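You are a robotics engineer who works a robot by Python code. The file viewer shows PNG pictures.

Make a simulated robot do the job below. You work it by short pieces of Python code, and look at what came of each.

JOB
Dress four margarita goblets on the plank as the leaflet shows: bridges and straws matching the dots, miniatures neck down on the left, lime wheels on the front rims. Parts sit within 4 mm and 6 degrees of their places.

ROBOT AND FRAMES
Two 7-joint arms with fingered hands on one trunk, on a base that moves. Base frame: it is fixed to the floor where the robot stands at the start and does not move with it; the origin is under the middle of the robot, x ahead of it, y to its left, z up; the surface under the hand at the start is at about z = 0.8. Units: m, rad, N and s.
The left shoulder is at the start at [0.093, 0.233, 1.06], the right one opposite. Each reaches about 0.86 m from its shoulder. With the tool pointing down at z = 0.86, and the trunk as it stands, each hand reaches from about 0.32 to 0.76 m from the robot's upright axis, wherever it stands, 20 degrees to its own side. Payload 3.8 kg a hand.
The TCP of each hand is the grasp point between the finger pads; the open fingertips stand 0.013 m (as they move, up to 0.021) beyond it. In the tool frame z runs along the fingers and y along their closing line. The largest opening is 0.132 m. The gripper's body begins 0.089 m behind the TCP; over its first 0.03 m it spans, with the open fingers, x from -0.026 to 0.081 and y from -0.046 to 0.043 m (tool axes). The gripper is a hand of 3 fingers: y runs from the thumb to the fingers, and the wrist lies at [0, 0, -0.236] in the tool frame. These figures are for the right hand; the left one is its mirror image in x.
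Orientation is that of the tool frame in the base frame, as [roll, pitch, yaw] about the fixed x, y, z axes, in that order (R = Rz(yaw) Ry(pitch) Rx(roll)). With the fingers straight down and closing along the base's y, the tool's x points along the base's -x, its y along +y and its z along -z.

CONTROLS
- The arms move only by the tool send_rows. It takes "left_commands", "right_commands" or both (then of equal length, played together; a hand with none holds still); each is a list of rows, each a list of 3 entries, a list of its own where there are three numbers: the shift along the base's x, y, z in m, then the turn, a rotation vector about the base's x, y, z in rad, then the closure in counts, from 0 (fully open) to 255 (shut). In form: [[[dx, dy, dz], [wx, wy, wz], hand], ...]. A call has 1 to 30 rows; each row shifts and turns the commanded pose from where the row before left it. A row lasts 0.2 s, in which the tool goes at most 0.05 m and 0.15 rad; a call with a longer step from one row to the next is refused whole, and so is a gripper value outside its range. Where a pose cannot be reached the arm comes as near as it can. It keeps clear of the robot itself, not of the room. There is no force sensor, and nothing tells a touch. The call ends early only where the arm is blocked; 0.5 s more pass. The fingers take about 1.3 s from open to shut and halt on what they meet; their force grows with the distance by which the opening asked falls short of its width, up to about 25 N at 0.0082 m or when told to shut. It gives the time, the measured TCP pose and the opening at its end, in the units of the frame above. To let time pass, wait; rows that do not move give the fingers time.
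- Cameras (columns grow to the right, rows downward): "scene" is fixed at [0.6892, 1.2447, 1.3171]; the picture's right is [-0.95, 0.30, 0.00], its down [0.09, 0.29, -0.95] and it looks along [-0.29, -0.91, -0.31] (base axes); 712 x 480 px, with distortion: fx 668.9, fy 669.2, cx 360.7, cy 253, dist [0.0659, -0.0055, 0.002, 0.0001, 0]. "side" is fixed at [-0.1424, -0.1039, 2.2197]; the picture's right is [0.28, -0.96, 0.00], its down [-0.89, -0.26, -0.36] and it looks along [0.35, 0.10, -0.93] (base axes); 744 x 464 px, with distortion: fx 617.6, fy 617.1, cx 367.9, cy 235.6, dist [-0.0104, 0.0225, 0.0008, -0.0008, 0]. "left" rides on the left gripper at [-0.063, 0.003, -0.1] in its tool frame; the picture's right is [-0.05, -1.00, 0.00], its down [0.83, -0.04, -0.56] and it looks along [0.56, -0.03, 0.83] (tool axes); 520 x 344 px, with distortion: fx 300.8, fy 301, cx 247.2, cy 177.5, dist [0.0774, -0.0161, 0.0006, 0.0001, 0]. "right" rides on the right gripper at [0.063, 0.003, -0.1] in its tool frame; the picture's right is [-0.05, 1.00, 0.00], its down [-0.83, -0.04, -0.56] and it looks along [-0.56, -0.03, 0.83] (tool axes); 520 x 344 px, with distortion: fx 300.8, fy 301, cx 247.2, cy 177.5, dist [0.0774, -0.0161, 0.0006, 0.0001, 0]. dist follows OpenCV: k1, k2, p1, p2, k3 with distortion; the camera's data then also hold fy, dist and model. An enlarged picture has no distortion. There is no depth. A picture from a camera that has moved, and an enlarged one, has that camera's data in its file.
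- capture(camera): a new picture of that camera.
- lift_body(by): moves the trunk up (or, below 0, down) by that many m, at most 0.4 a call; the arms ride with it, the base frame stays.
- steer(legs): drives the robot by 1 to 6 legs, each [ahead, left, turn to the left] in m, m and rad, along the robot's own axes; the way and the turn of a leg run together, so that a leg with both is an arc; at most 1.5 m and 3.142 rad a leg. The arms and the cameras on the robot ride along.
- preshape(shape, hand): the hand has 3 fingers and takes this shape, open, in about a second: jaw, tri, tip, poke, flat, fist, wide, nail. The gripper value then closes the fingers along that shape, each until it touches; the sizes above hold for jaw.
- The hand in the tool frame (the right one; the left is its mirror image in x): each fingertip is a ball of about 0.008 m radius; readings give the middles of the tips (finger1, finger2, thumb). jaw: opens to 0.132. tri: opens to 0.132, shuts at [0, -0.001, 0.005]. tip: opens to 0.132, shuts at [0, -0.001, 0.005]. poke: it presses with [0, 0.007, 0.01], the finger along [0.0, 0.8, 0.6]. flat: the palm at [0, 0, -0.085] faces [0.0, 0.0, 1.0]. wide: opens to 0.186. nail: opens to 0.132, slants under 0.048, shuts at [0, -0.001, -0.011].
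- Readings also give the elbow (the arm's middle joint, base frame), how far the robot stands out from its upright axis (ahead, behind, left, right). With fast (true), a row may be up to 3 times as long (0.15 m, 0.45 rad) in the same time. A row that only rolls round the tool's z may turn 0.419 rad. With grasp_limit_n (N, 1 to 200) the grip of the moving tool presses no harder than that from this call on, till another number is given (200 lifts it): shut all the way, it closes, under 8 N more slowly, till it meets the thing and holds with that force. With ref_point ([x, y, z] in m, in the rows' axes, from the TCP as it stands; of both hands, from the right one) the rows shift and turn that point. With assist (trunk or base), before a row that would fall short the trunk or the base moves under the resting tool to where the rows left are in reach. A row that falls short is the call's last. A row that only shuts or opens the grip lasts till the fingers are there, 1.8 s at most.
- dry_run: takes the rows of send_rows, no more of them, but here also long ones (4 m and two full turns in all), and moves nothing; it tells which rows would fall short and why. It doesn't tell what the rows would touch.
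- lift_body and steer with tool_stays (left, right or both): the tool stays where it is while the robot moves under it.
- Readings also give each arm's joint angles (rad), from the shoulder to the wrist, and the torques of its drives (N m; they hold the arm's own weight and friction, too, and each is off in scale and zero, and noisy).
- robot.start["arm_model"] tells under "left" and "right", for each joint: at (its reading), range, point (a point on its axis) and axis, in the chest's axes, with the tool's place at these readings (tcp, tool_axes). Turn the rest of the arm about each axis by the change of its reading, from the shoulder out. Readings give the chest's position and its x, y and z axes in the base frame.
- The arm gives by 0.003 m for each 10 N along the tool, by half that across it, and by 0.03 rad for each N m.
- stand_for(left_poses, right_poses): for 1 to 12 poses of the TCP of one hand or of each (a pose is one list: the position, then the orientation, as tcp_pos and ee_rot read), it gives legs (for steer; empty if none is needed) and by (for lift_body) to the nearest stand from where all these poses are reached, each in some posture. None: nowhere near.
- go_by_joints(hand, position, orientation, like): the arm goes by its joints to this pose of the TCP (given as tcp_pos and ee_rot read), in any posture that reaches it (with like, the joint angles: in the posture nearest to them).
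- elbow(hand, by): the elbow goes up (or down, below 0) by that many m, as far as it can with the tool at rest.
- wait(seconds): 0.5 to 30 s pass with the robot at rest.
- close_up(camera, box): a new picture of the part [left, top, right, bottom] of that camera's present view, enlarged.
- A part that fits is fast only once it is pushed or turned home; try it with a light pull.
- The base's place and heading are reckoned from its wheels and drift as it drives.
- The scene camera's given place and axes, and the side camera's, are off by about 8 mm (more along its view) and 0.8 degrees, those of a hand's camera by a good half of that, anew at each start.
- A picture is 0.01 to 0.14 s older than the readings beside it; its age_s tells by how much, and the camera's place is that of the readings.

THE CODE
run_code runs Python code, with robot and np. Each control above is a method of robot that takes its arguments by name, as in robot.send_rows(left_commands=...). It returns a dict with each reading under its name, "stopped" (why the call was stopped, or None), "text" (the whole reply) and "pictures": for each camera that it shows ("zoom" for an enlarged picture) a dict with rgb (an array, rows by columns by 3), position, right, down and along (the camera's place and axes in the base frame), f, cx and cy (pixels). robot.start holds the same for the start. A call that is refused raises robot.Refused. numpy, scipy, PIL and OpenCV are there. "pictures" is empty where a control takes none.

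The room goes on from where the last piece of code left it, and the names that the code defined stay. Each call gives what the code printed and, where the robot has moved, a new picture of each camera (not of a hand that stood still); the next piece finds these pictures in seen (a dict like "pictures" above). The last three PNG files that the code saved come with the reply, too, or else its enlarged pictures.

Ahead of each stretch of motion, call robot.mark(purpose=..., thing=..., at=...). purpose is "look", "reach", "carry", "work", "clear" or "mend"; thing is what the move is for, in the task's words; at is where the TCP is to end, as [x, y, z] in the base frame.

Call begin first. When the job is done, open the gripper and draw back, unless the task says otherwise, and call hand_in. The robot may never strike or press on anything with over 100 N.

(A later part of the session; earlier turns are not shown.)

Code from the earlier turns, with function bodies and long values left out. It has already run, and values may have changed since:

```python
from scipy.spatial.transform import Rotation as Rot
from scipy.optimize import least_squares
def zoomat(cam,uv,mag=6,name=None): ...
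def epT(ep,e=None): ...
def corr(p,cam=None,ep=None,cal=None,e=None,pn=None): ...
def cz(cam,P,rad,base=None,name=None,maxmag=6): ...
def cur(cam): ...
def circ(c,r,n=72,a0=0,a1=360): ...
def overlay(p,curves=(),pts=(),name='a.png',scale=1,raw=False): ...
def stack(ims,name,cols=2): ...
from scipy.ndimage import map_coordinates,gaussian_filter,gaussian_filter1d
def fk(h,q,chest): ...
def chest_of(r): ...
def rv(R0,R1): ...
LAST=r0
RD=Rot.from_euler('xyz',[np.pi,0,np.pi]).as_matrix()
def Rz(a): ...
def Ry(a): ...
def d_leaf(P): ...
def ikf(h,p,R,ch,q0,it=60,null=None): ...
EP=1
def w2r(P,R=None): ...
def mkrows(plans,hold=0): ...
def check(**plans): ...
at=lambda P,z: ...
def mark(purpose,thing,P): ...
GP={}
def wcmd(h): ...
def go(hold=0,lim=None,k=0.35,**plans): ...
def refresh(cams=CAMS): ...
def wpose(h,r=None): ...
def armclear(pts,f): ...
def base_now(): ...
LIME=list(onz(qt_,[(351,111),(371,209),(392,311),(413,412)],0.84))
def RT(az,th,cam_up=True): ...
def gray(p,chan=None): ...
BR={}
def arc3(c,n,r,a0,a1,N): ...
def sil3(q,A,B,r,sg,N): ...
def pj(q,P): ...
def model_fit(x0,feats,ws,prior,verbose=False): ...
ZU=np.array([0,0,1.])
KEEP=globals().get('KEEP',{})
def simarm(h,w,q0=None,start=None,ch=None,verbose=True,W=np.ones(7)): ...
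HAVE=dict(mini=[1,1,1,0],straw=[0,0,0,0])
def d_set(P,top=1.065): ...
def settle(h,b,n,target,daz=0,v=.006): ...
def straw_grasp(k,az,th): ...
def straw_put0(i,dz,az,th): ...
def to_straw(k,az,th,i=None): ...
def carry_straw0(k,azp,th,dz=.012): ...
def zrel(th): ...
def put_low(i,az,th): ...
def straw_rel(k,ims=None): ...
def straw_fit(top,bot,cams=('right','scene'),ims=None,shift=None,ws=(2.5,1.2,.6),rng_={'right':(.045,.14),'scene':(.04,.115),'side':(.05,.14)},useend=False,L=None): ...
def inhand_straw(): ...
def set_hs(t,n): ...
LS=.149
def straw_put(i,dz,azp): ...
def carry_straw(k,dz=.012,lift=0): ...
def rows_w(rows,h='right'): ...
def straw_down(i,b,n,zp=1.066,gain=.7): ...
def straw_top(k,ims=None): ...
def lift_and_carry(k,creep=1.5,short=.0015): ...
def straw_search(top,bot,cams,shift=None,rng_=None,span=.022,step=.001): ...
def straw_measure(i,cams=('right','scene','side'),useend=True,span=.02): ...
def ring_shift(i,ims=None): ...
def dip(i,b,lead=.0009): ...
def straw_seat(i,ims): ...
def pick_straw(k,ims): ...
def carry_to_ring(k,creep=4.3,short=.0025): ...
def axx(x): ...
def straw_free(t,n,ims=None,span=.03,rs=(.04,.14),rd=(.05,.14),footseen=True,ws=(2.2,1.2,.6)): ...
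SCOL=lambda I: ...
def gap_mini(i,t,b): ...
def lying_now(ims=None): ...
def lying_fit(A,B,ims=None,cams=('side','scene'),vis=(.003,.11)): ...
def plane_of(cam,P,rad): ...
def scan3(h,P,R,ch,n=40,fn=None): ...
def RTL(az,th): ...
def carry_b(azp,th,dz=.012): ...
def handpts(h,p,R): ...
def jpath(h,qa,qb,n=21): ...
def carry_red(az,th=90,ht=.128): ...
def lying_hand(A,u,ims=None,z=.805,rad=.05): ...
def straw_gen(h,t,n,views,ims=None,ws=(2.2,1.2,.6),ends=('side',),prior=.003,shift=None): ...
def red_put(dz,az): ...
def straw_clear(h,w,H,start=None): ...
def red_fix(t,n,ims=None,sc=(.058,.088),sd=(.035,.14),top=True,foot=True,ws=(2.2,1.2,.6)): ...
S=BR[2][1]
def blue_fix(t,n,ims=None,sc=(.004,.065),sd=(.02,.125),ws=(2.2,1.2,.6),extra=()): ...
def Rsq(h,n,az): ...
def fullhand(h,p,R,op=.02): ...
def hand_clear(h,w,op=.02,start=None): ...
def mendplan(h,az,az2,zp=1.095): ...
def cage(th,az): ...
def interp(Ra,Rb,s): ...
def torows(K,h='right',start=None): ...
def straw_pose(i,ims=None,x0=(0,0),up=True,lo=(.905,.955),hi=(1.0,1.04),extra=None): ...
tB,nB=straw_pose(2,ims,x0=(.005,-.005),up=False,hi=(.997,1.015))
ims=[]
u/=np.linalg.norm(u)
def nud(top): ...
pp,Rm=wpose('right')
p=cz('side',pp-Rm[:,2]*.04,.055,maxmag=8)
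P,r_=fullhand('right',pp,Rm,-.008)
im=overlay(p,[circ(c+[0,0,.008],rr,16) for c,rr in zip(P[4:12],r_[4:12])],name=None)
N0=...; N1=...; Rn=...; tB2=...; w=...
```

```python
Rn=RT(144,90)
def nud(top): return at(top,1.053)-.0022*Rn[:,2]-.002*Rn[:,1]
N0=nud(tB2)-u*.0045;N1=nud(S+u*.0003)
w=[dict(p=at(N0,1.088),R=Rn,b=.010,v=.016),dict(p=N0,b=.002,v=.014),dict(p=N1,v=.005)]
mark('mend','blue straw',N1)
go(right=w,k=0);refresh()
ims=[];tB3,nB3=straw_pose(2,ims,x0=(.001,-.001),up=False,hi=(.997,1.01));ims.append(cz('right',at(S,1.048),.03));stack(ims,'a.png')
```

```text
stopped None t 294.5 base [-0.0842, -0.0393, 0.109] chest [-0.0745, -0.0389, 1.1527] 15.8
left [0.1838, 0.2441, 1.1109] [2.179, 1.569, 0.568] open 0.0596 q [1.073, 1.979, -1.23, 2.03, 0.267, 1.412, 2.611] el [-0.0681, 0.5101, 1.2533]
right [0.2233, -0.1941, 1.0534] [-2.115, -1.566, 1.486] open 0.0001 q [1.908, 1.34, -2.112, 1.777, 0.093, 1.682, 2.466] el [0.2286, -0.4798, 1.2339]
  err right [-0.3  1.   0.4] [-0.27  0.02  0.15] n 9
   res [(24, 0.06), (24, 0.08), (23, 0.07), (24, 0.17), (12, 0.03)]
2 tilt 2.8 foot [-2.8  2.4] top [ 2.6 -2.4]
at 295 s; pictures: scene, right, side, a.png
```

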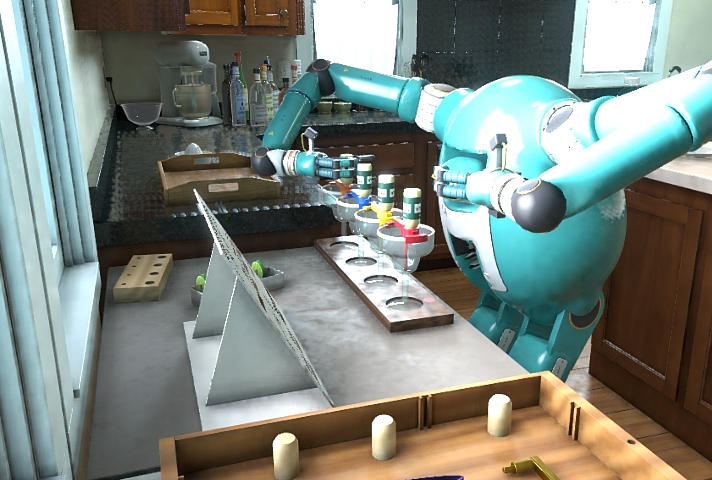

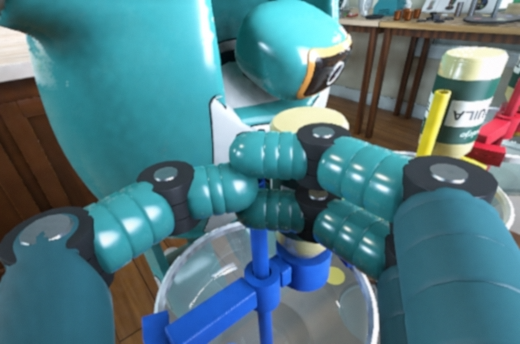

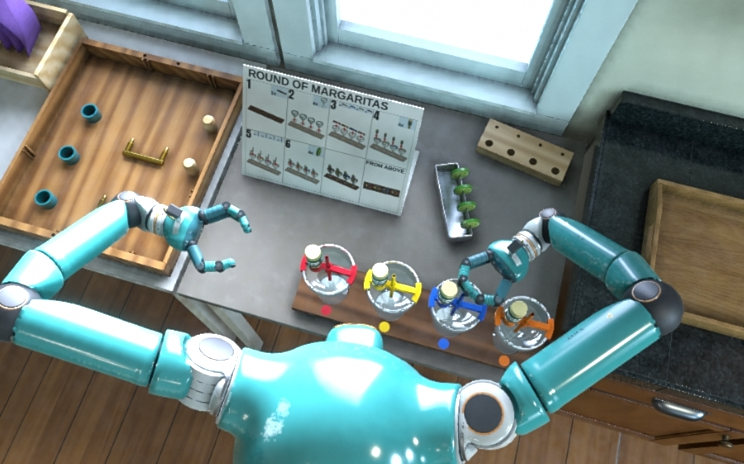

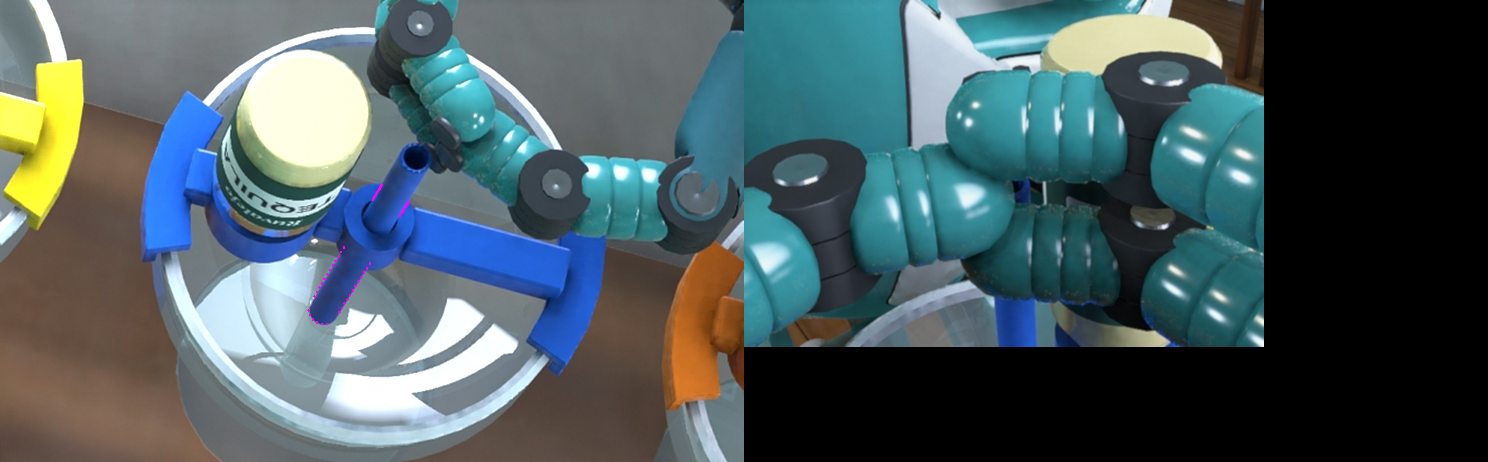

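```python
ims=[];tB3,nB3=straw_pose(2,ims,x0=(.002,-.002),up=True,hi=(.997,1.035))
foot=tB3-LS*nB3;df=(foot-S)[:2];print(df*1000)
push=np.r_[df*.66,0];print(push*1000)
rows_w([push*.5,push*.5]);refresh()
tB3,nB3=straw_pose(2,ims,x0=(.0005,-.0005),up=True,hi=(.997,1.035));stack(ims,'a.png')
```

```text
res [(24, 0.05), (23, 0.1), (24, 0.08), (24, 0.03), (12, 0.01), (24, 0.07)]
2 tilt 1.7 foot [-2.7  2.3] top [-0.2 -1.2]
[-2.7432  2.3446]
[-1.8105  1.5474  0.    ]
stopped None t 295.0 base [-0.0842, -0.0393, 0.109] chest [-0.0745, -0.0389, 1.1527] 15.8
left [0.1838, 0.2441, 1.1109] [2.139, 1.569, 0.527] open 0.0596 q [1.073, 1.979, -1.23, 2.03, 0.267, 1.412, 2.611] el [-0.0681, 0.5101, 1.2533]
right [0.2225, -0.1939, 1.0542] [-2.195, -1.565, 1.567] open 0.0001 q [1.908, 1.34, -2.11, 1.78, 0.093, 1.677, 2.466] el [0.2286, -0.4798, 1.2339]
   res [(24, 0.06), (24, 0.1), (23, 0.14), (24, 0.04), (12, 0.03), (24, 0.07)]
2 tilt 0.7 foot [-1.9  1.4] top [-1.  -0.1]
at 295 s; pictures: scene, right, side, a.png
```

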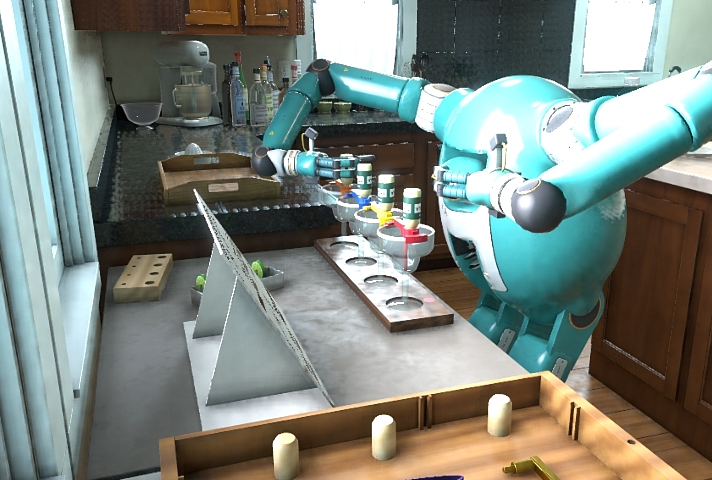

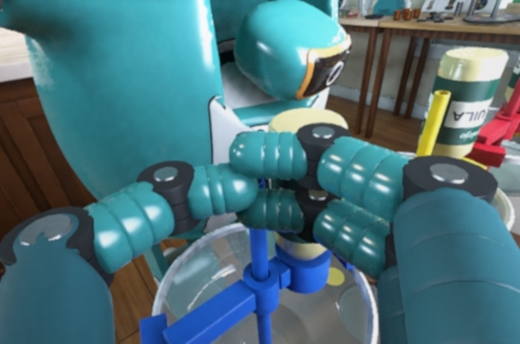

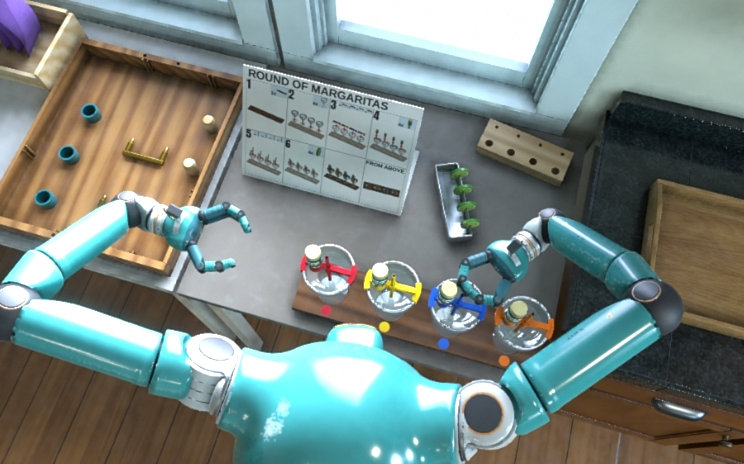

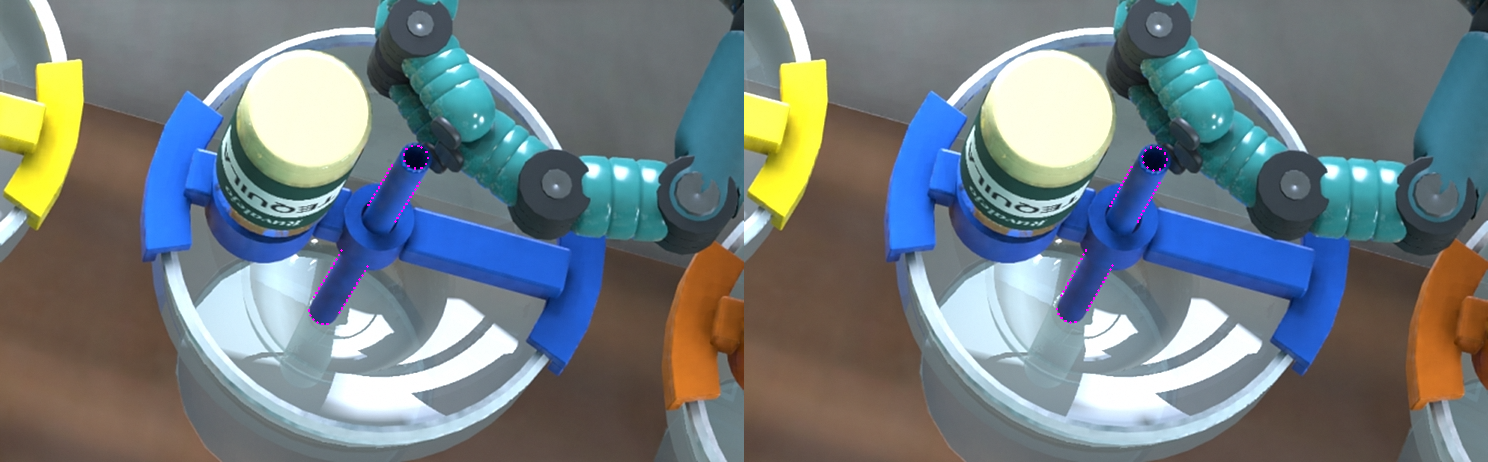

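```python
print(KEEP.keys(),LIME)
Lc=np.array([.535,-.157,.84])
ims=[cz('side',Lc,.085,maxmag=8),cz('scene',[.48,-.18,.84],.05,maxmag=8),cz('scene',[.59,-.13,.84],.05,maxmag=8),zoomat('side',(372,175),6)]
stack(ims,'a.png')
stack([KEEP[k] for k in KEEP if k.startswith('limes') and k.endswith('z')],'b.png')
```

```text
dict_keys(['rack2', 'rack1', 'rack0', 'limes3', 'limes3z', 'limes4', 'limes4z', 'limes5', 'limes5z', 'limes6', 'limes6z']) [array([ 0.5971, -0.1296,  0.84  ]), array([ 0.5552, -0.1478,  0.84  ]), array([ 0.5126, -0.1664,  0.84  ]), array([ 0.4713, -0.1846,  0.84  ])]
at 295 s; pictures: a.png, b.png
```

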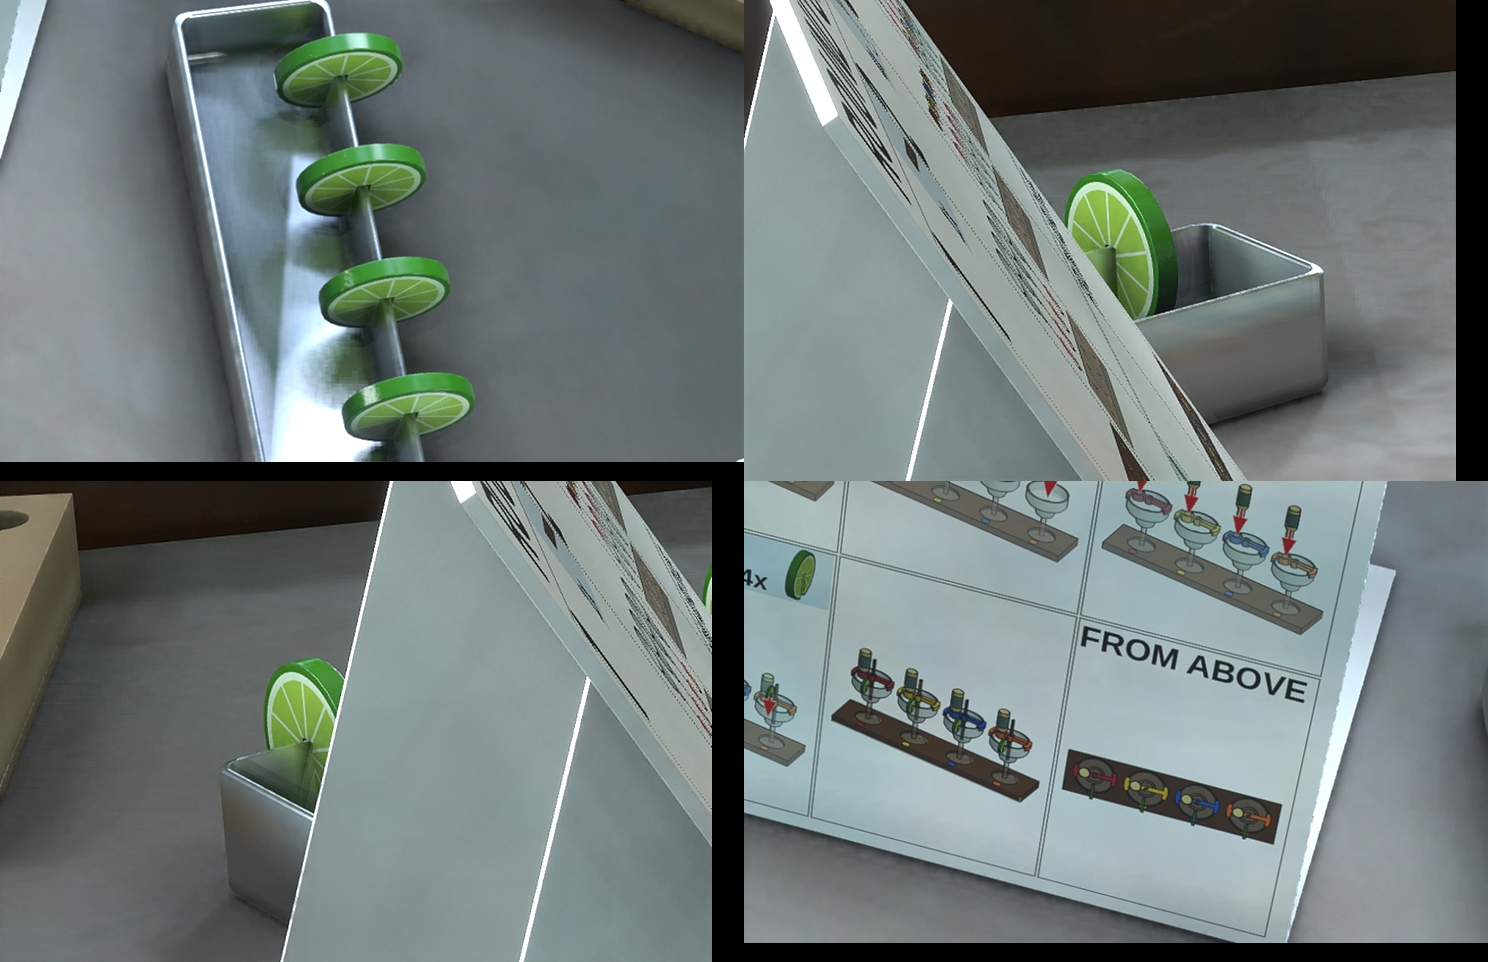

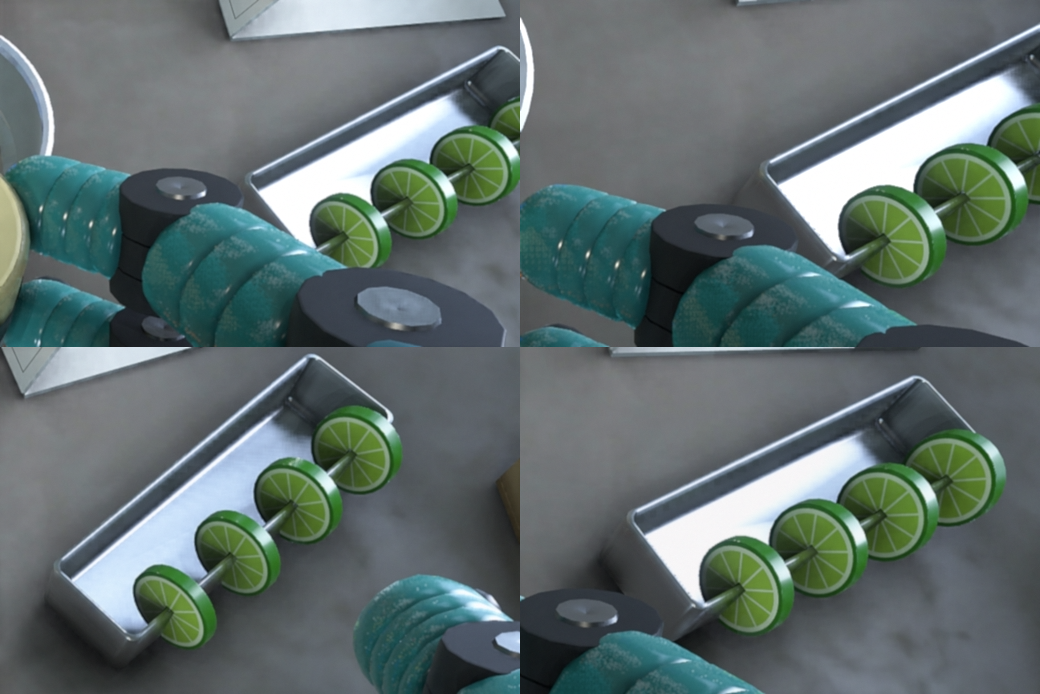

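```python
def lax(az,el): return np.array([np.cos(az)*np.cos(el),np.sin(az)*np.cos(el),np.sin(el)])
def larc(c,a,r,a0,a1,n=24):
    "angle from straight up, round the wheel's axis"
    up=ZU-(ZU@a)*a;up/=np.linalg.norm(up);s=np.cross(a,up);t=np.radians(np.linspace(a0,a1,n))
    return c+r*(np.cos(t)[:,None]*up+np.sin(t)[:,None]*s)
a0=lax(np.radians(23.7),0);ims=[]
for i,cam in((3,'side'),(3,'scene'),(0,'side'),(0,'scene')):
    c=LIME[i];p=cz(cam,c,.03,maxmag=10);s=-1 if cam=='side' else 1
    ims.append(overlay(p,[larc(c+s*.004*a0,a0,.0225,-120,120),larc(c-s*.004*a0,a0,.0225,-90,90)],name=None))
stack(ims,'a.png')
```

```text
at 295 s; pictures: a.png
```

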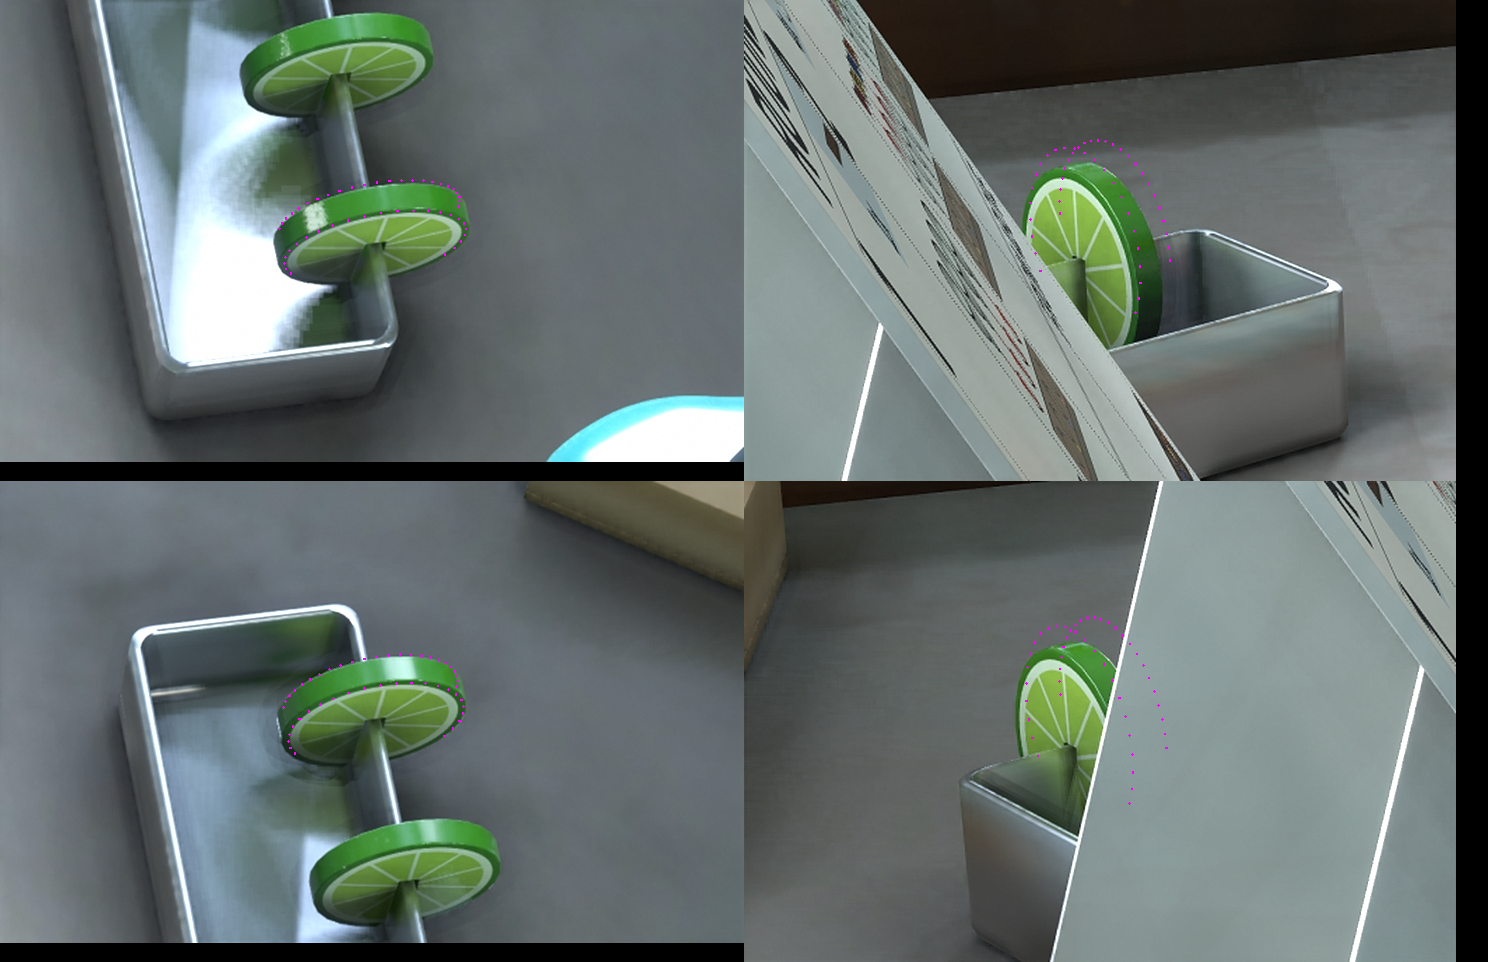

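```python
from scipy.ndimage import gaussian_filter,gaussian_filter1d
def chan(p,kind):
    I=p['rgb'].astype(float)
    return gaussian_filter(I[...,2] if kind=='ridge' else (I[...,1]-(I[...,0]+I[...,2])/2)/(I.sum(2)/3+25)*100,.8)
def prof_find(G,C,w,kind,cen,thr):
    t_=np.gradient(C,axis=0);N=np.c_[t_[:,1],-t_[:,0]];N/=np.linalg.norm(N,axis=1)[:,None]
    N*=np.sign(((C-cen)*N).sum(1))[:,None];s=np.arange(-w-3,w+3.01,.25)
    X=C[:,None]+s[None,:,None]*N[:,None];V=map_coordinates(G,[X[...,1],X[...,0]],order=1,mode='nearest')
    if kind=='ridge': D=gaussian_filter1d(V,3,axis=1)-gaussian_filter1d(V,16,axis=1)
    else: D=-gaussian_filter1d(V,3,axis=1,order=1)*4
    D[:,np.abs(s)>w]=-1e9;j=D.argmax(1);v=D[np.arange(len(C)),j]
    ok=(v>thr)&(np.abs(s[j])<w-.3)&(C[:,0]>3)&(C[:,1]>3)&(C[:,0]<G.shape[1]-4)&(C[:,1]<G.shape[0]-4)
    return C+s[j][:,None]*N,N,ok
LG=dict(R=.0225,T=.008,Rw=.0197)
def lime_feats(p,c,a,ridge=(-140,140),sil=(-70,70)):
    q=corr(p);s=np.sign((q['position']-c)@a);F=[]
    for rg in ([ridge] if ridge and not isinstance(ridge[0],tuple) else ridge or []): F.append((q,chan(p,'ridge'),'ridge',s,rg))
    for rg in ([sil] if sil and not isinstance(sil[0],tuple) else sil or []): F.append((q,chan(p,'sil'),'sil',s,rg))
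    return F
def lime_fit(c,az,el,F,ws=(2.5,1.2,.7),geo=False,prior=(.004,.004,.004,.1,.1),ims=None):
    x0=np.r_[c,az*.02,el*.02,LG['R'],LG['T'],LG['Rw']];x=x0.copy();pr=np.r_[prior[:3],prior[3]*.02,prior[4]*.02,[.002 if geo else 1e-6]*3]
    def pts(x,f):
        a=lax(x[3]/.02,x[4]/.02);q,G,k,s,rg=f;n=max(6,int(abs(rg[1]-rg[0])/6))
        return larc(x[:3]+s*x[6]/2*a,a,x[7],*rg,n) if k=='ridge' else larc(x[:3]-s*x[6]/2*a,a,x[5],*rg,n)
    for w in ws:
        D=[]
        for f in F:
            q=f[0];ppm=q['f']/((x[:3]-q['position'])@q['along'])/1000;D.append(prof_find(f[1],pj(q,pts(x,f)),max(2,w*ppm),f[2],pj(q,x[None,:3])[0],3 if f[2]=='ridge' else 2)+(ppm,))
        def res(y,det=False):
            o=[(((pj(f[0],pts(y,f))-E)*N).sum(1)/ppm)[ok] for f,(E,N,ok,ppm) in zip(F,D)]
            return o if det else np.r_[np.concatenate(o),(y-x0)/pr*.15]
        x=least_squares(res,x,x_scale=.001,loss='cauchy',f_scale=max(.15,w/6)).x
    print('   res',[(len(o),round(float(np.median(np.abs(o))),2) if len(o) else None) for o in res(x,True)])
    print('c',x[:3],'az %.1f el %.1f'%(np.degrees(x[3]/.02),np.degrees(x[4]/.02)),(x[5:]*1000).round(2) if geo else '')
    if ims is not None:
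        Q=[]
        for f in F:
            if not any(f[0] is q for q in Q): Q.append(f[0])
        for q in Q: ims.append(overlay(q,[pts(x,f)[::2] for f in F if f[0] is q],name=None,raw=True))
    return x[:3],x[3]/.02,x[4]/.02,x[5:]
def side_shift(c,z): 
    o=corr(cur('side'),'side',EP)['position'];return o+(c-o)*(z-o[2])/(c[2]-o[2])
ims=[];LM2={}
for i in(3,0):
    c=side_shift(LIME[i],.835);F=lime_feats(cz('side',c,.03,maxmag=8),c,a0,(-140,140),(-60,60))
    F+=lime_feats(cz('scene',c,.03,maxmag=8),c,a0,(-100,30) if i==3 else (-30,90),(-90,-10) if i==3 else (-25,0))
    LM2[i]=lime_fit(c,np.radians(23.7),0,F,geo=True,ims=ims)
stack(ims,'a.png')
```

```text
res [(42, 0.06), (18, 0.1), (21, 0.07), (13, 0.06)]
c [ 0.4737 -0.1847  0.8338] az 23.8 el 0.9 [23.07  7.23 20.78]
   res [(46, 0.07), (19, 0.1), (20, 0.1), (6, 0.14)]
c [ 0.6001 -0.1293  0.8341] az 23.5 el 0.8 [23.05  7.08 20.57]
at 295 s; pictures: a.png
```

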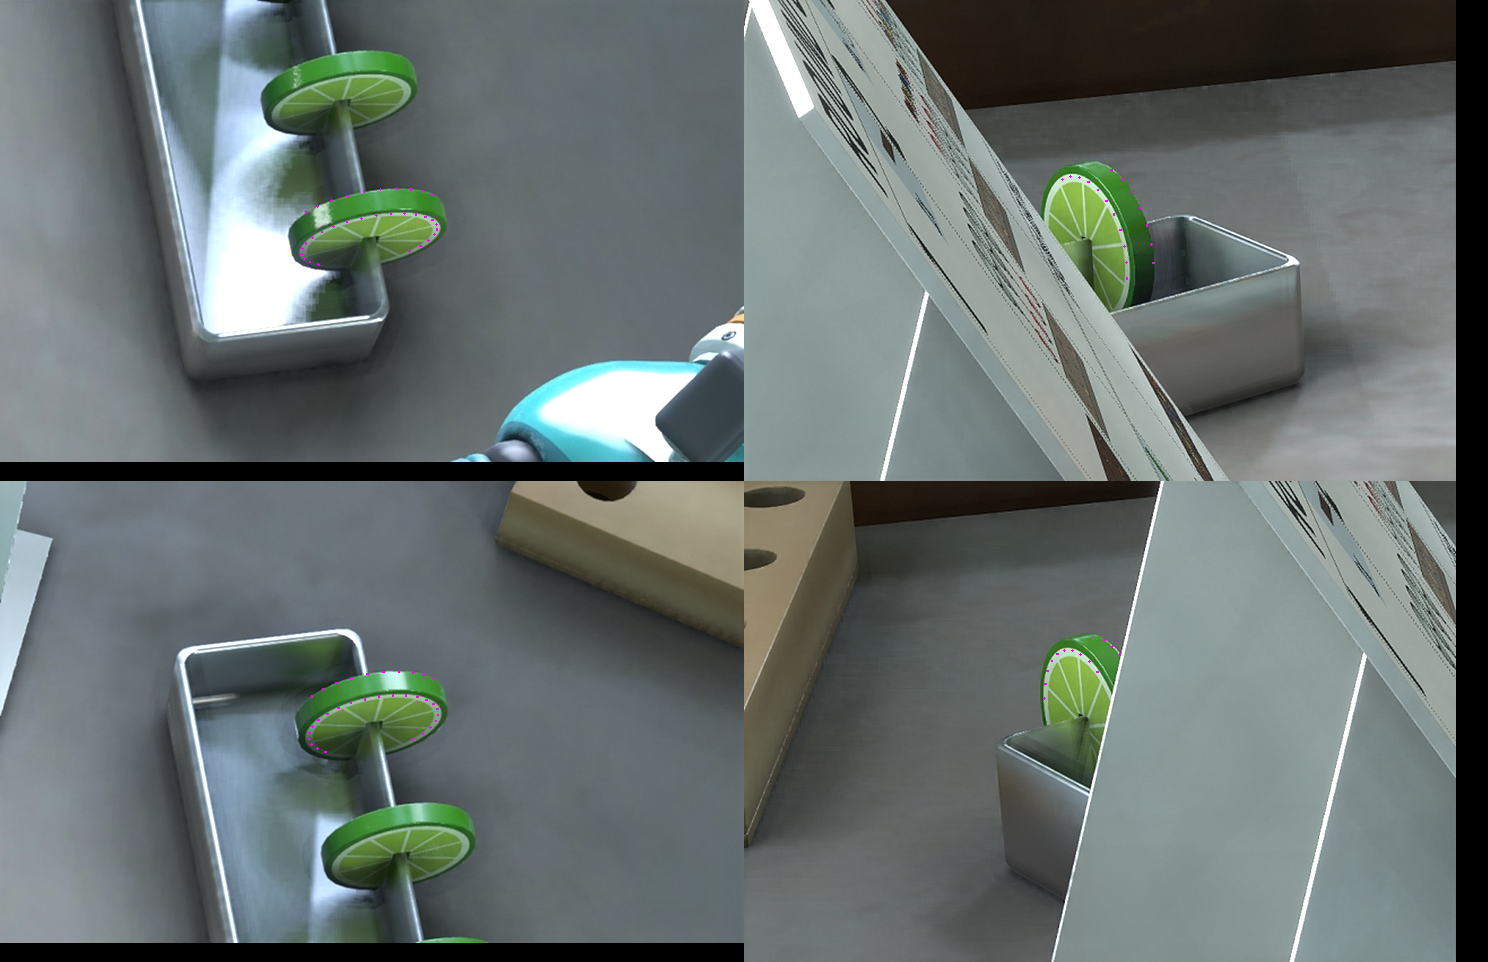

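```python
LG.update(R=.023,T=.0071,Rw=.0207)
LIME=[None]*4;LIME[0],LIME[3]=LM2[0][0],LM2[3][0]
for i in(1,2):
    c=LIME[0]+(LIME[3]-LIME[0])*i/3;F=lime_feats(cz('side',c,.03,maxmag=8),c,a0,(-140,140),(-60,60))
    LM2[i]=lime_fit(c,np.radians(23.7),0,F,prior=(.004,.004,.00002,.1,.1));LIME[i]=LM2[i][0]
AZW=np.degrees(np.arctan2(*(LIME[0]-LIME[3])[[1,0]]));print(AZW)
PZ=.013
def RL(camaz,tilt=0): return Rz(camaz)@Ry(tilt)@Rz(180)@RD    # camera side at azimuth camaz; tilt>0 leans the wrist towards the camera side
def lime_tcp(c,R): return c+[0,0,PZ]-.0047*R[:,2]
SEAT=[np.array([GP[i][0]-.0535,GP[i][1],.9762]) for i in range(4)]
ch=chest_of(LAST);print(RL(0,10).round(2))
for i in range(4):
    for ca in(AZW-90,AZW+90): print('lime',i,round(ca),scan3('right',lime_tcp(LIME[i],RL(ca)),RL(ca),ch))
for i in range(4):
    for ca in(0,180): print('pos',i,ca,scan3('right',lime_tcp(SEAT[i],RL(ca)),RL(ca),ch))
```

```text
res [(46, 0.04), (19, 0.1)]
c [ 0.558  -0.1477  0.834 ] az 23.8 el 0.9 
   res [(46, 0.04), (20, 0.08)]
c [ 0.5159 -0.1662  0.8339] az 23.7 el 0.9 
23.66679846645265
[[ 0.98 -0.   -0.17]
 [-0.   -1.   -0.  ]
 [-0.17  0.   -0.98]]
lime 0 -66 -- || --
lime 0 114 -- || --
lime 1 -66 m0.48 c0.077 q[1.9, 0.6, -2.1, 0.9, -0.9, 1.1, 0.2] el[0.32, -0.28, 1.2] || m0.29 c0.052 q[2.0, -0.1, 2.3, 0.9, -1.8, -1.3, 2.5] el[0.27, -0.1, 1.16]
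lime 1 114 m0.29 c0.051 q[2.0, -0.1, 2.3, 0.9, 1.3, 1.3, 2.5] el[0.27, -0.1, 1.16] || m0.48 c0.078 q[1.9, 0.6, -2.1, 0.9, 2.2, -1.1, 0.2] el[0.32, -0.28, 1.2]
lime 2 -66 m0.54 c0.090 q[2.0, 0.8, -2.0, 1.3, -1.1, 1.0, 0.4] el[0.31, -0.33, 1.22] || m0.30 c0.051 q[1.7, 0.9, -1.5, 1.3, 1.7, -1.3, -2.7] el[0.31, -0.36, 1.16]
lime 2 114 m0.30 c0.052 q[1.7, 0.9, -1.6, 1.3, -1.4, 1.3, -2.7] el[0.31, -0.36, 1.17] || m0.53 c0.090 q[2.0, 0.8, -2.0, 1.3, 2.1, -1.0, 0.4] el[0.31, -0.33, 1.23]
lime 3 -66 m0.60 c0.097 q[2.0, 1.0, -2.0, 1.5, -1.2, 1.0, 0.5] el[0.29, -0.38, 1.23] || m0.42 c0.070 q[1.7, 1.0, -1.6, 1.5, 1.7, -1.2, -2.6] el[0.29, -0.4, 1.18]
lime 3 114 m0.42 c0.071 q[1.7, 1.0, -1.6, 1.5, -1.5, 1.2, -2.6] el[0.29, -0.4, 1.18] || m0.58 c0.099 q[2.0, 1.0, -2.0, 1.5, 1.9, -1.0, 0.5] el[0.29, -0.37, 1.23]
pos 0 0 m0.58 c0.124 q[2.1, 0.4, -1.3, 1.9, -1.3, 1.4, 0.5] el[0.29, -0.18, 1.27] || m0.41 c0.096 q[2.0, 0.4, -1.2, 1.9, 1.8, -1.6, -2.6] el[0.3, -0.18, 1.23]
pos 0 180 m0.41 c0.092 q[2.0, 0.4, -1.2, 1.9, -1.4, 1.6, -2.6] el[0.3, -0.18, 1.22] || m0.58 c0.124 q[2.1, 0.4, -1.3, 1.9, 1.8, -1.4, 0.5] el[0.29, -0.18, 1.27]
pos 1 0 m0.14 c0.033 q[1.7, 0.6, -0.9, 2.4, -1.4, 1.9, 0.6] el[0.32, -0.3, 1.14] || --
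pos 1 180 m0.14 c0.032 q[1.7, 0.6, -0.9, 2.4, -1.4, 1.9, -2.5] el[0.32, -0.3, 1.14] || m0.14 c0.030 q[1.7, 0.6, -0.9, 2.4, 1.7, -1.9, 0.6] el[0.32, -0.3, 1.14]
pos 2 0 -- || --
pos 2 180 -- || --
pos 3 0 -- || --
pos 3 180 -- || --
at 295 s; pictures: 1756_zoom.png, 1757_zoom.png
```

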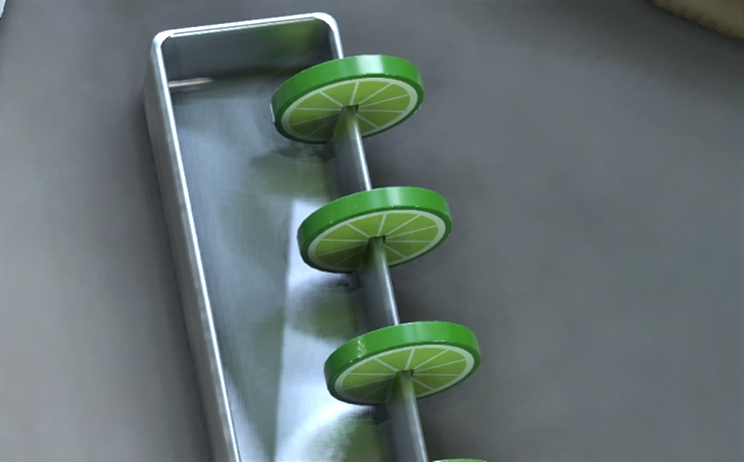

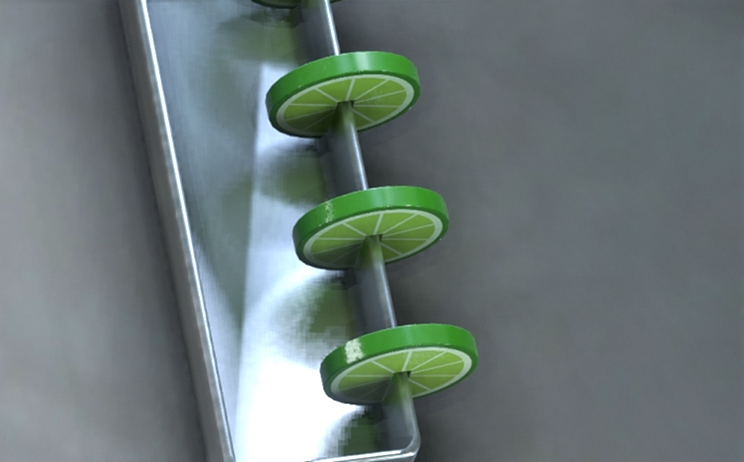

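```python
print(base_now())
def RLg(tin,tout): 
    a=lax(np.radians(AZW),0);return Rot.from_rotvec(np.cross(a,ZU)*np.radians(tout)).as_matrix()@RL(AZW-90,tin)
print(RLg(0,10)[:,2],RLg(8,0)[:,2])
def best(h,P,R,chh,q0):
    q,e,pts=ikf(h,*w2r(P,R),chh,np.array(q0,float),80)
    return 'e%.3f q%s el z%.2f c%.3f'%(e,q.round(2).tolist(),pts[3][2],armclear(pts,d_set))
hd=np.array([np.cos(.109),np.sin(.109),0])
for d in(0,.05,.07,.09):
    chh=(ch[0]-hd*d,ch[1]);print('== back',d)
    for tin in(0,8):
        for i in range(4):
            R=RL(0,tin);print(' pos',i,'tin',tin,best('right',lime_tcp(SEAT[i],R),R,chh,[2.1,.6,-1.4,2.0,-1.3,1.4,.5]))
    for i in range(4):
        for tout in(0,5,10,15,20):
            R=RLg(8,tout);q,e,pts=ikf('right',*w2r(lime_tcp(LIME[i],R),R),chh,np.array([1.9,.6,-2.1,.9,-.9,1.1,.2]),80)
            if e<.0005 and q[3]>.7: print(' lime',i,'needs',tout,q.round(2));break
```

```text
[-0.0838 -0.0399  6.3612]
[ 0.159   0.0697 -0.9848] [-0.0559  0.1275 -0.9903]
== back 0
 pos 0 tin 0 e0.000 q[2.17, 0.4, -1.36, 1.94, -1.29, 1.4, 0.52] el z1.27 c0.128
 pos 1 tin 0 e0.000 q[2.09, 0.83, -1.35, 2.4, -1.28, 1.38, 0.54] el z1.28 c0.123
 pos 2 tin 0 e0.037 q[1.33, 1.01, -0.55, 2.49, -1.21, 1.99, 0.33] el z1.11 c0.049
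 pos 3 tin 0 e0.019 q[-0.87, 1.79, 1.36, 2.49, -1.2, 1.51, -0.52] el z1.25 c0.134
 pos 0 tin 8 e0.000 q[2.1, 0.43, -1.34, 1.88, -1.2, 1.4, 0.41] el z1.25 c0.117
 pos 1 tin 8 e0.000 q[2.01, 0.86, -1.32, 2.32, -1.18, 1.38, 0.4] el z1.26 c0.111
 pos 2 tin 8 e0.014 q[1.25, 1.01, -0.49, 2.49, -1.16, 1.99, 0.32] el z1.09 c0.047
 pos 3 tin 8 e0.000 q[-0.24, 1.79, 0.77, 2.49, -1.12, 1.61, -0.47] el z1.22 c0.126
 lime 0 needs 10 [ 1.87  0.68 -1.99  0.86 -0.86  0.98  0.04]
 lime 1 needs 0 [ 1.9   0.7  -2.02  0.9  -0.83  1.13  0.07]
 lime 2 needs 0 [ 1.97  0.85 -2.08  1.23 -0.88  1.    0.19]
 lime 3 needs 0 [ 2.03  0.97 -2.14  1.48 -0.95  0.9   0.28]
== back 0.05
 pos 0 tin 0 e0.000 q[2.13, 0.43, -1.38, 1.82, -1.3, 1.43, 0.36] el z1.26 c0.134
 pos 1 tin 0 e0.000 q[2.05, 0.87, -1.37, 2.26, -1.3, 1.41, 0.36] el z1.27 c0.133
 pos 2 tin 0 e0.001 q[1.28, 1.04, -0.52, 2.49, -1.34, 1.99, 0.24] el z1.10 c0.061
 pos 3 tin 0 e0.000 q[0.52, 1.43, 0.21, 2.49, -1.3, 1.94, -0.34] el z1.12 c0.131
 pos 0 tin 8 e0.000 q[2.08, 0.44, -1.36, 1.74, -1.2, 1.44, 0.25] el z1.25 c0.125
 pos 1 tin 8 e0.000 q[1.99, 0.88, -1.35, 2.17, -1.19, 1.43, 0.24] el z1.25 c0.122
 pos 2 tin 8 e0.000 q[1.89, 1.37, -1.33, 2.42, -1.16, 1.46, -0.03] el z1.25 c0.126
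 pos 3 tin 8 e0.000 q[1.5, 1.89, -1.07, 2.43, -1.15, 1.51, -0.54] el z1.26 c0.126
 lime 0 needs 20 [ 1.81  0.64 -1.93  0.72 -0.86  0.86 -0.07]
 lime 1 needs 10 [ 1.85  0.68 -1.97  0.8  -0.84  1.01 -0.01]
 lime 2 needs 0 [ 1.88  0.7  -2.01  0.85 -0.82  1.16  0.02]
 lime 3 needs 0 [ 1.95  0.86 -2.07  1.19 -0.88  1.02  0.14]
== back 0.07
 pos 0 tin 0 e0.000 q[2.12, 0.44, -1.39, 1.76, -1.3, 1.44, 0.3] el z1.26 c0.134
 pos 1 tin 0 e0.000 q[2.04, 0.87, -1.38, 2.2, -1.3, 1.42, 0.29] el z1.27 c0.134
 pos 2 tin 0 e0.000 q[1.93, 1.38, -1.36, 2.46, -1.28, 1.43, 0.03] el z1.26 c0.134
 pos 3 tin 0 e0.000 q[0.6, 1.47, 0.09, 2.43, -1.33, 1.89, -0.38] el z1.13 c0.133
 pos 0 tin 8 e0.000 q[2.07, 0.44, -1.37, 1.67, -1.2, 1.46, 0.19] el z1.25 c0.126
 pos 1 tin 8 e0.000 q[1.98, 0.88, -1.36, 2.1, -1.2, 1.45, 0.17] el z1.25 c0.126
 pos 2 tin 8 e0.000 q[1.88, 1.35, -1.34, 2.35, -1.17, 1.47, -0.07] el z1.25 c0.126
 pos 3 tin 8 e0.000 q[1.78, 1.84, -1.37, 2.37, -1.17, 1.51, -0.56] el z1.26 c0.126
 lime 1 needs 15 [ 1.83  0.68 -1.96  0.79 -0.86  0.92 -0.04]
 lime 2 needs 5 [ 1.87  0.71 -2.    0.85 -0.83  1.07  0.  ]
 lime 3 needs 0 [ 1.92  0.8  -2.04  1.05 -0.85  1.08  0.08]
== back 0.09
 pos 0 tin 0 e0.000 q[2.11, 0.44, -1.4, 1.7, -1.3, 1.45, 0.23] el z1.26 c0.134
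 pos 1 tin 0 e0.000 q[2.03, 0.87, -1.39, 2.14, -1.31, 1.43, 0.23] el z1.26 c0.134
 pos 2 tin 0 e0.000 q[1.93, 1.36, -1.37, 2.39, -1.29, 1.44, -0.02] el z1.26 c0.134
 pos 3 tin 0 e0.000 q[1.79, 1.87, -1.37, 2.42, -1.28, 1.44, -0.52] el z1.26 c0.134
 pos 0 tin 8 e0.000 q[2.06, 0.44, -1.37, 1.6, -1.2, 1.48, 0.13] el z1.24 c0.126
 pos 1 tin 8 e0.000 q[1.97, 0.87, -1.36, 2.04, -1.2, 1.46, 0.11] el z1.25 c0.126
 pos 2 tin 8 e0.000 q[1.88, 1.33, -1.35, 2.28, -1.18, 1.49, -0.12] el z1.25 c0.126
 pos 3 tin 8 e0.000 q[1.78, 1.79, -1.38, 2.3, -1.18, 1.52, -0.57] el z1.26 c0.126
 lime 1 needs 20 [ 1.81  0.68 -1.93  0.77 -0.86  0.84 -0.07]
 lime 2 needs 10 [ 1.85  0.72 -1.98  0.84 -0.85  0.99 -0.02]
 lime 3 needs 0 [ 1.88  0.74 -2.02  0.89 -0.82  1.14  0.01]
at 295 s; pictures: none, as the robot has not moved
```

```python
TIN=5
def lime_grasp(i,tout=0):
    R=RLg(TIN,tout);return lime_tcp(LIME[i],R)+.0004*R[:,1],R
G,RG=lime_grasp(1,0);pc,Rc=wcmd('right');print(np.degrees(rv(Rc,RG)),np.degrees(np.linalg.norm(rv(Rc,RG))))
H1=G+[0,0,.085]
w=[dict(p=pc-u*.005+[0,0,.004],b=.003,v=.012),dict(p=pc-u*.008+[0,0,.05],b=.02,v=.03),dict(p=[.40,-.19,1.09],R=interp(Rc,RG,.55),b=.08),dict(p=H1,R=RG)]
q_,st=simarm('right',w);print(hand_clear('right',w,op=-.008)[:,:2].round(3).tolist())
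rows,smp=mkrows({'right':w});print([round(d_leaf(fullhand('right',p,R)[0]).min(),3) for p,R in zip(*smp['right'])])
check(right=w)
```

```text
[ 74.9841 -93.1501 105.759 ] 159.63869735065163
 rows 27 maxerr 0.0521 max q4 1.79 min margins [0.59 0.95 0.02 0.73 2.35 0.02 0.47] clear set 0.105 leaf 0.153
  elbow z [1.24 1.25 1.25 1.28 1.3  1.33 1.33 1.32 1.29 1.29 1.29 1.29 1.28 1.27] end q [ 2.18  0.66 -2.37  0.97 -0.51  1.14 -0.  ] el [ 0.302 -0.276  1.274]
[[-0.003, 0.0], [0.002, 0.0], [0.01, 1.0], [0.026, 1.0], [0.034, 0.0], [0.043, 0.0], [0.053, 0.0], [0.064, 0.0], [0.076, 0.0], [0.088, 0.0], [0.1, 1.0], [0.109, 1.0], [0.117, 5.0], [0.125, 5.0], [0.132, 5.0], [0.14, 1.0], [0.146, 5.0], [0.15, 5.0], [0.155, 5.0], [0.162, 5.0], [0.169, 6.0], [0.174, 6.0], [0.18, 2.0], [0.188, 2.0], [0.198, 2.0], [0.206, 2.0], [0.21, 2.0], [0.21, 2.0]]
[np.float64(0.305), np.float64(0.308), np.float64(0.318), np.float64(0.318), np.float64(0.311), np.float64(0.295), np.float64(0.275), np.float64(0.256), np.float64(0.239), np.float64(0.223), np.float64(0.209), np.float64(0.198), np.float64(0.188), np.float64(0.182), np.float64(0.178), np.float64(0.175), np.float64(0.168), np.float64(0.16), np.float64(0.153), np.float64(0.146), np.float64(0.14), np.float64(0.134), np.float64(0.13), np.float64(0.126), np.float64(0.122), np.float64(0.121), np.float64(0.12), np.float64(0.12)]
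27 rows: right hand would fall short: row 7, 8, 9, 10, 11, 12, 13, 14, 15, 16, 17, 18, 19, 20, 21, 22, 23, 24, 26 (row 7: joint 6 at its end (1 is at the shoulder); short by 0.007 m and 0.07 rad; another posture of the arm reaches the last pose; with assist the robot looks for a place from which the rows are in reach)
at 295 s; pictures: scene, side
```

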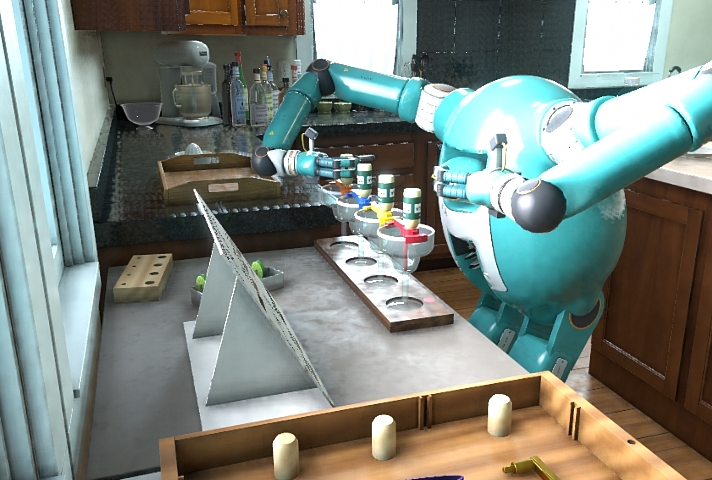

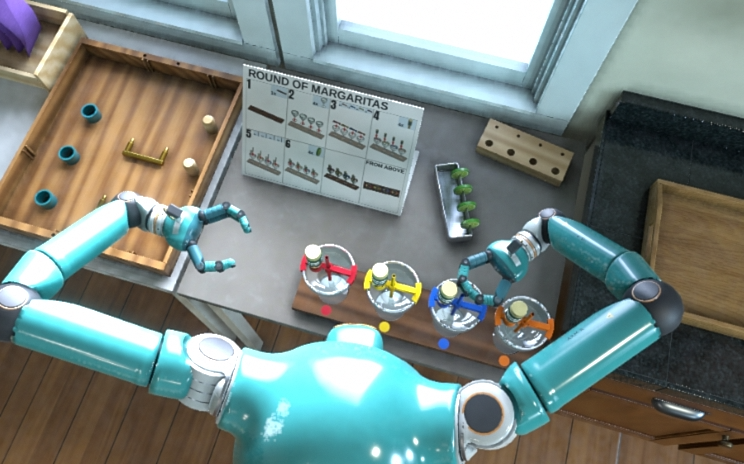

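```python
def r2w(p,R): Rz_,t=epT(EP);return Rz_@p+t,Rz_@R
w0=[dict(p=pc-u*.005+[0,0,.004],b=.003,v=.012),dict(p=pc-u*.008+[0,0,.052],b=.02,v=.03)]
qa,_=simarm('right',w0,verbose=False);qb,e,_=ikf('right',*w2r(H1,RG),ch,np.array([1.95,.7,-2.05,.95,-.8,1.15,.1]),60);print(qb.round(2))
print(jpath('right',qa,qb,7).round(3))
V=[]
for s in(.33,.66):
    p,R,pts,_=fk('right',qa+(qb-qa)*s,ch);p,R=r2w(p,R);V.append(dict(p=p,R=R,b=.08))
w=w0+V+[dict(p=H1,R=RG)]
q_,st=simarm('right',w);print(hand_clear('right',w,op=-.008)[:,:2].round(3).tolist())
rows,smp=mkrows({'right':w});print(min(round(d_leaf(fullhand('right',p,R)[0]).min(),3) for p,R in zip(*smp['right'])))
check(right=w)
```

```text
[ 2.07  0.75 -2.06  0.98 -0.82  1.23  0.12]
[[ 0.227 -0.199  1.105  0.04   0.313  0.159  0.131  1.065]
 [ 0.265 -0.187  1.053  0.014  0.269  0.183  0.136  1.039]
 [ 0.311 -0.179  1.007  0.012  0.237  0.223  0.126  0.982]
 [ 0.366 -0.174  0.969  0.068  0.212  0.262  0.118  0.94 ]
 [ 0.426 -0.169  0.944  0.1    0.175  0.303  0.112  0.917]
 [ 0.49  -0.162  0.933  0.147  0.141  0.349  0.108  0.913]
 [ 0.554 -0.15   0.937  0.199  0.101  0.399  0.106  0.924]]
 rows 29 maxerr 0.0000 max q4 1.79 min margins [0.98 1.18 0.46 0.73 1.75 0.27 0.48] clear set 0.085 leaf 0.153
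  elbow z [1.24 1.25 1.25 1.24 1.24 1.24 1.23 1.23 1.23 1.22 1.22 1.22 1.22 1.22 1.22] end q [ 1.93  0.79 -1.72  0.98 -1.11  1.36  0.22] el [ 0.311 -0.324  1.218]
[[-0.003, 0.0], [0.002, 0.0], [0.01, 1.0], [0.022, 1.0], [0.024, 0.0], [0.029, 0.0], [0.034, 4.0], [0.04, 4.0], [0.034, 9.0], [0.032, 9.0], [0.036, 8.0], [0.041, 4.0], [0.048, 4.0], [0.058, 4.0], [0.067, 5.0], [0.076, 5.0], [0.087, 5.0], [0.099, 5.0], [0.107, 6.0], [0.116, 6.0], [0.126, 6.0], [0.137, 6.0], [0.149, 6.0], [0.162, 6.0], [0.175, 6.0], [0.187, 2.0], [0.198, 2.0], [0.205, 2.0], [0.21, 2.0], [0.21, 2.0]]
0.12
29 rows: every row is in reach
at 295 s; pictures: scene, side
```

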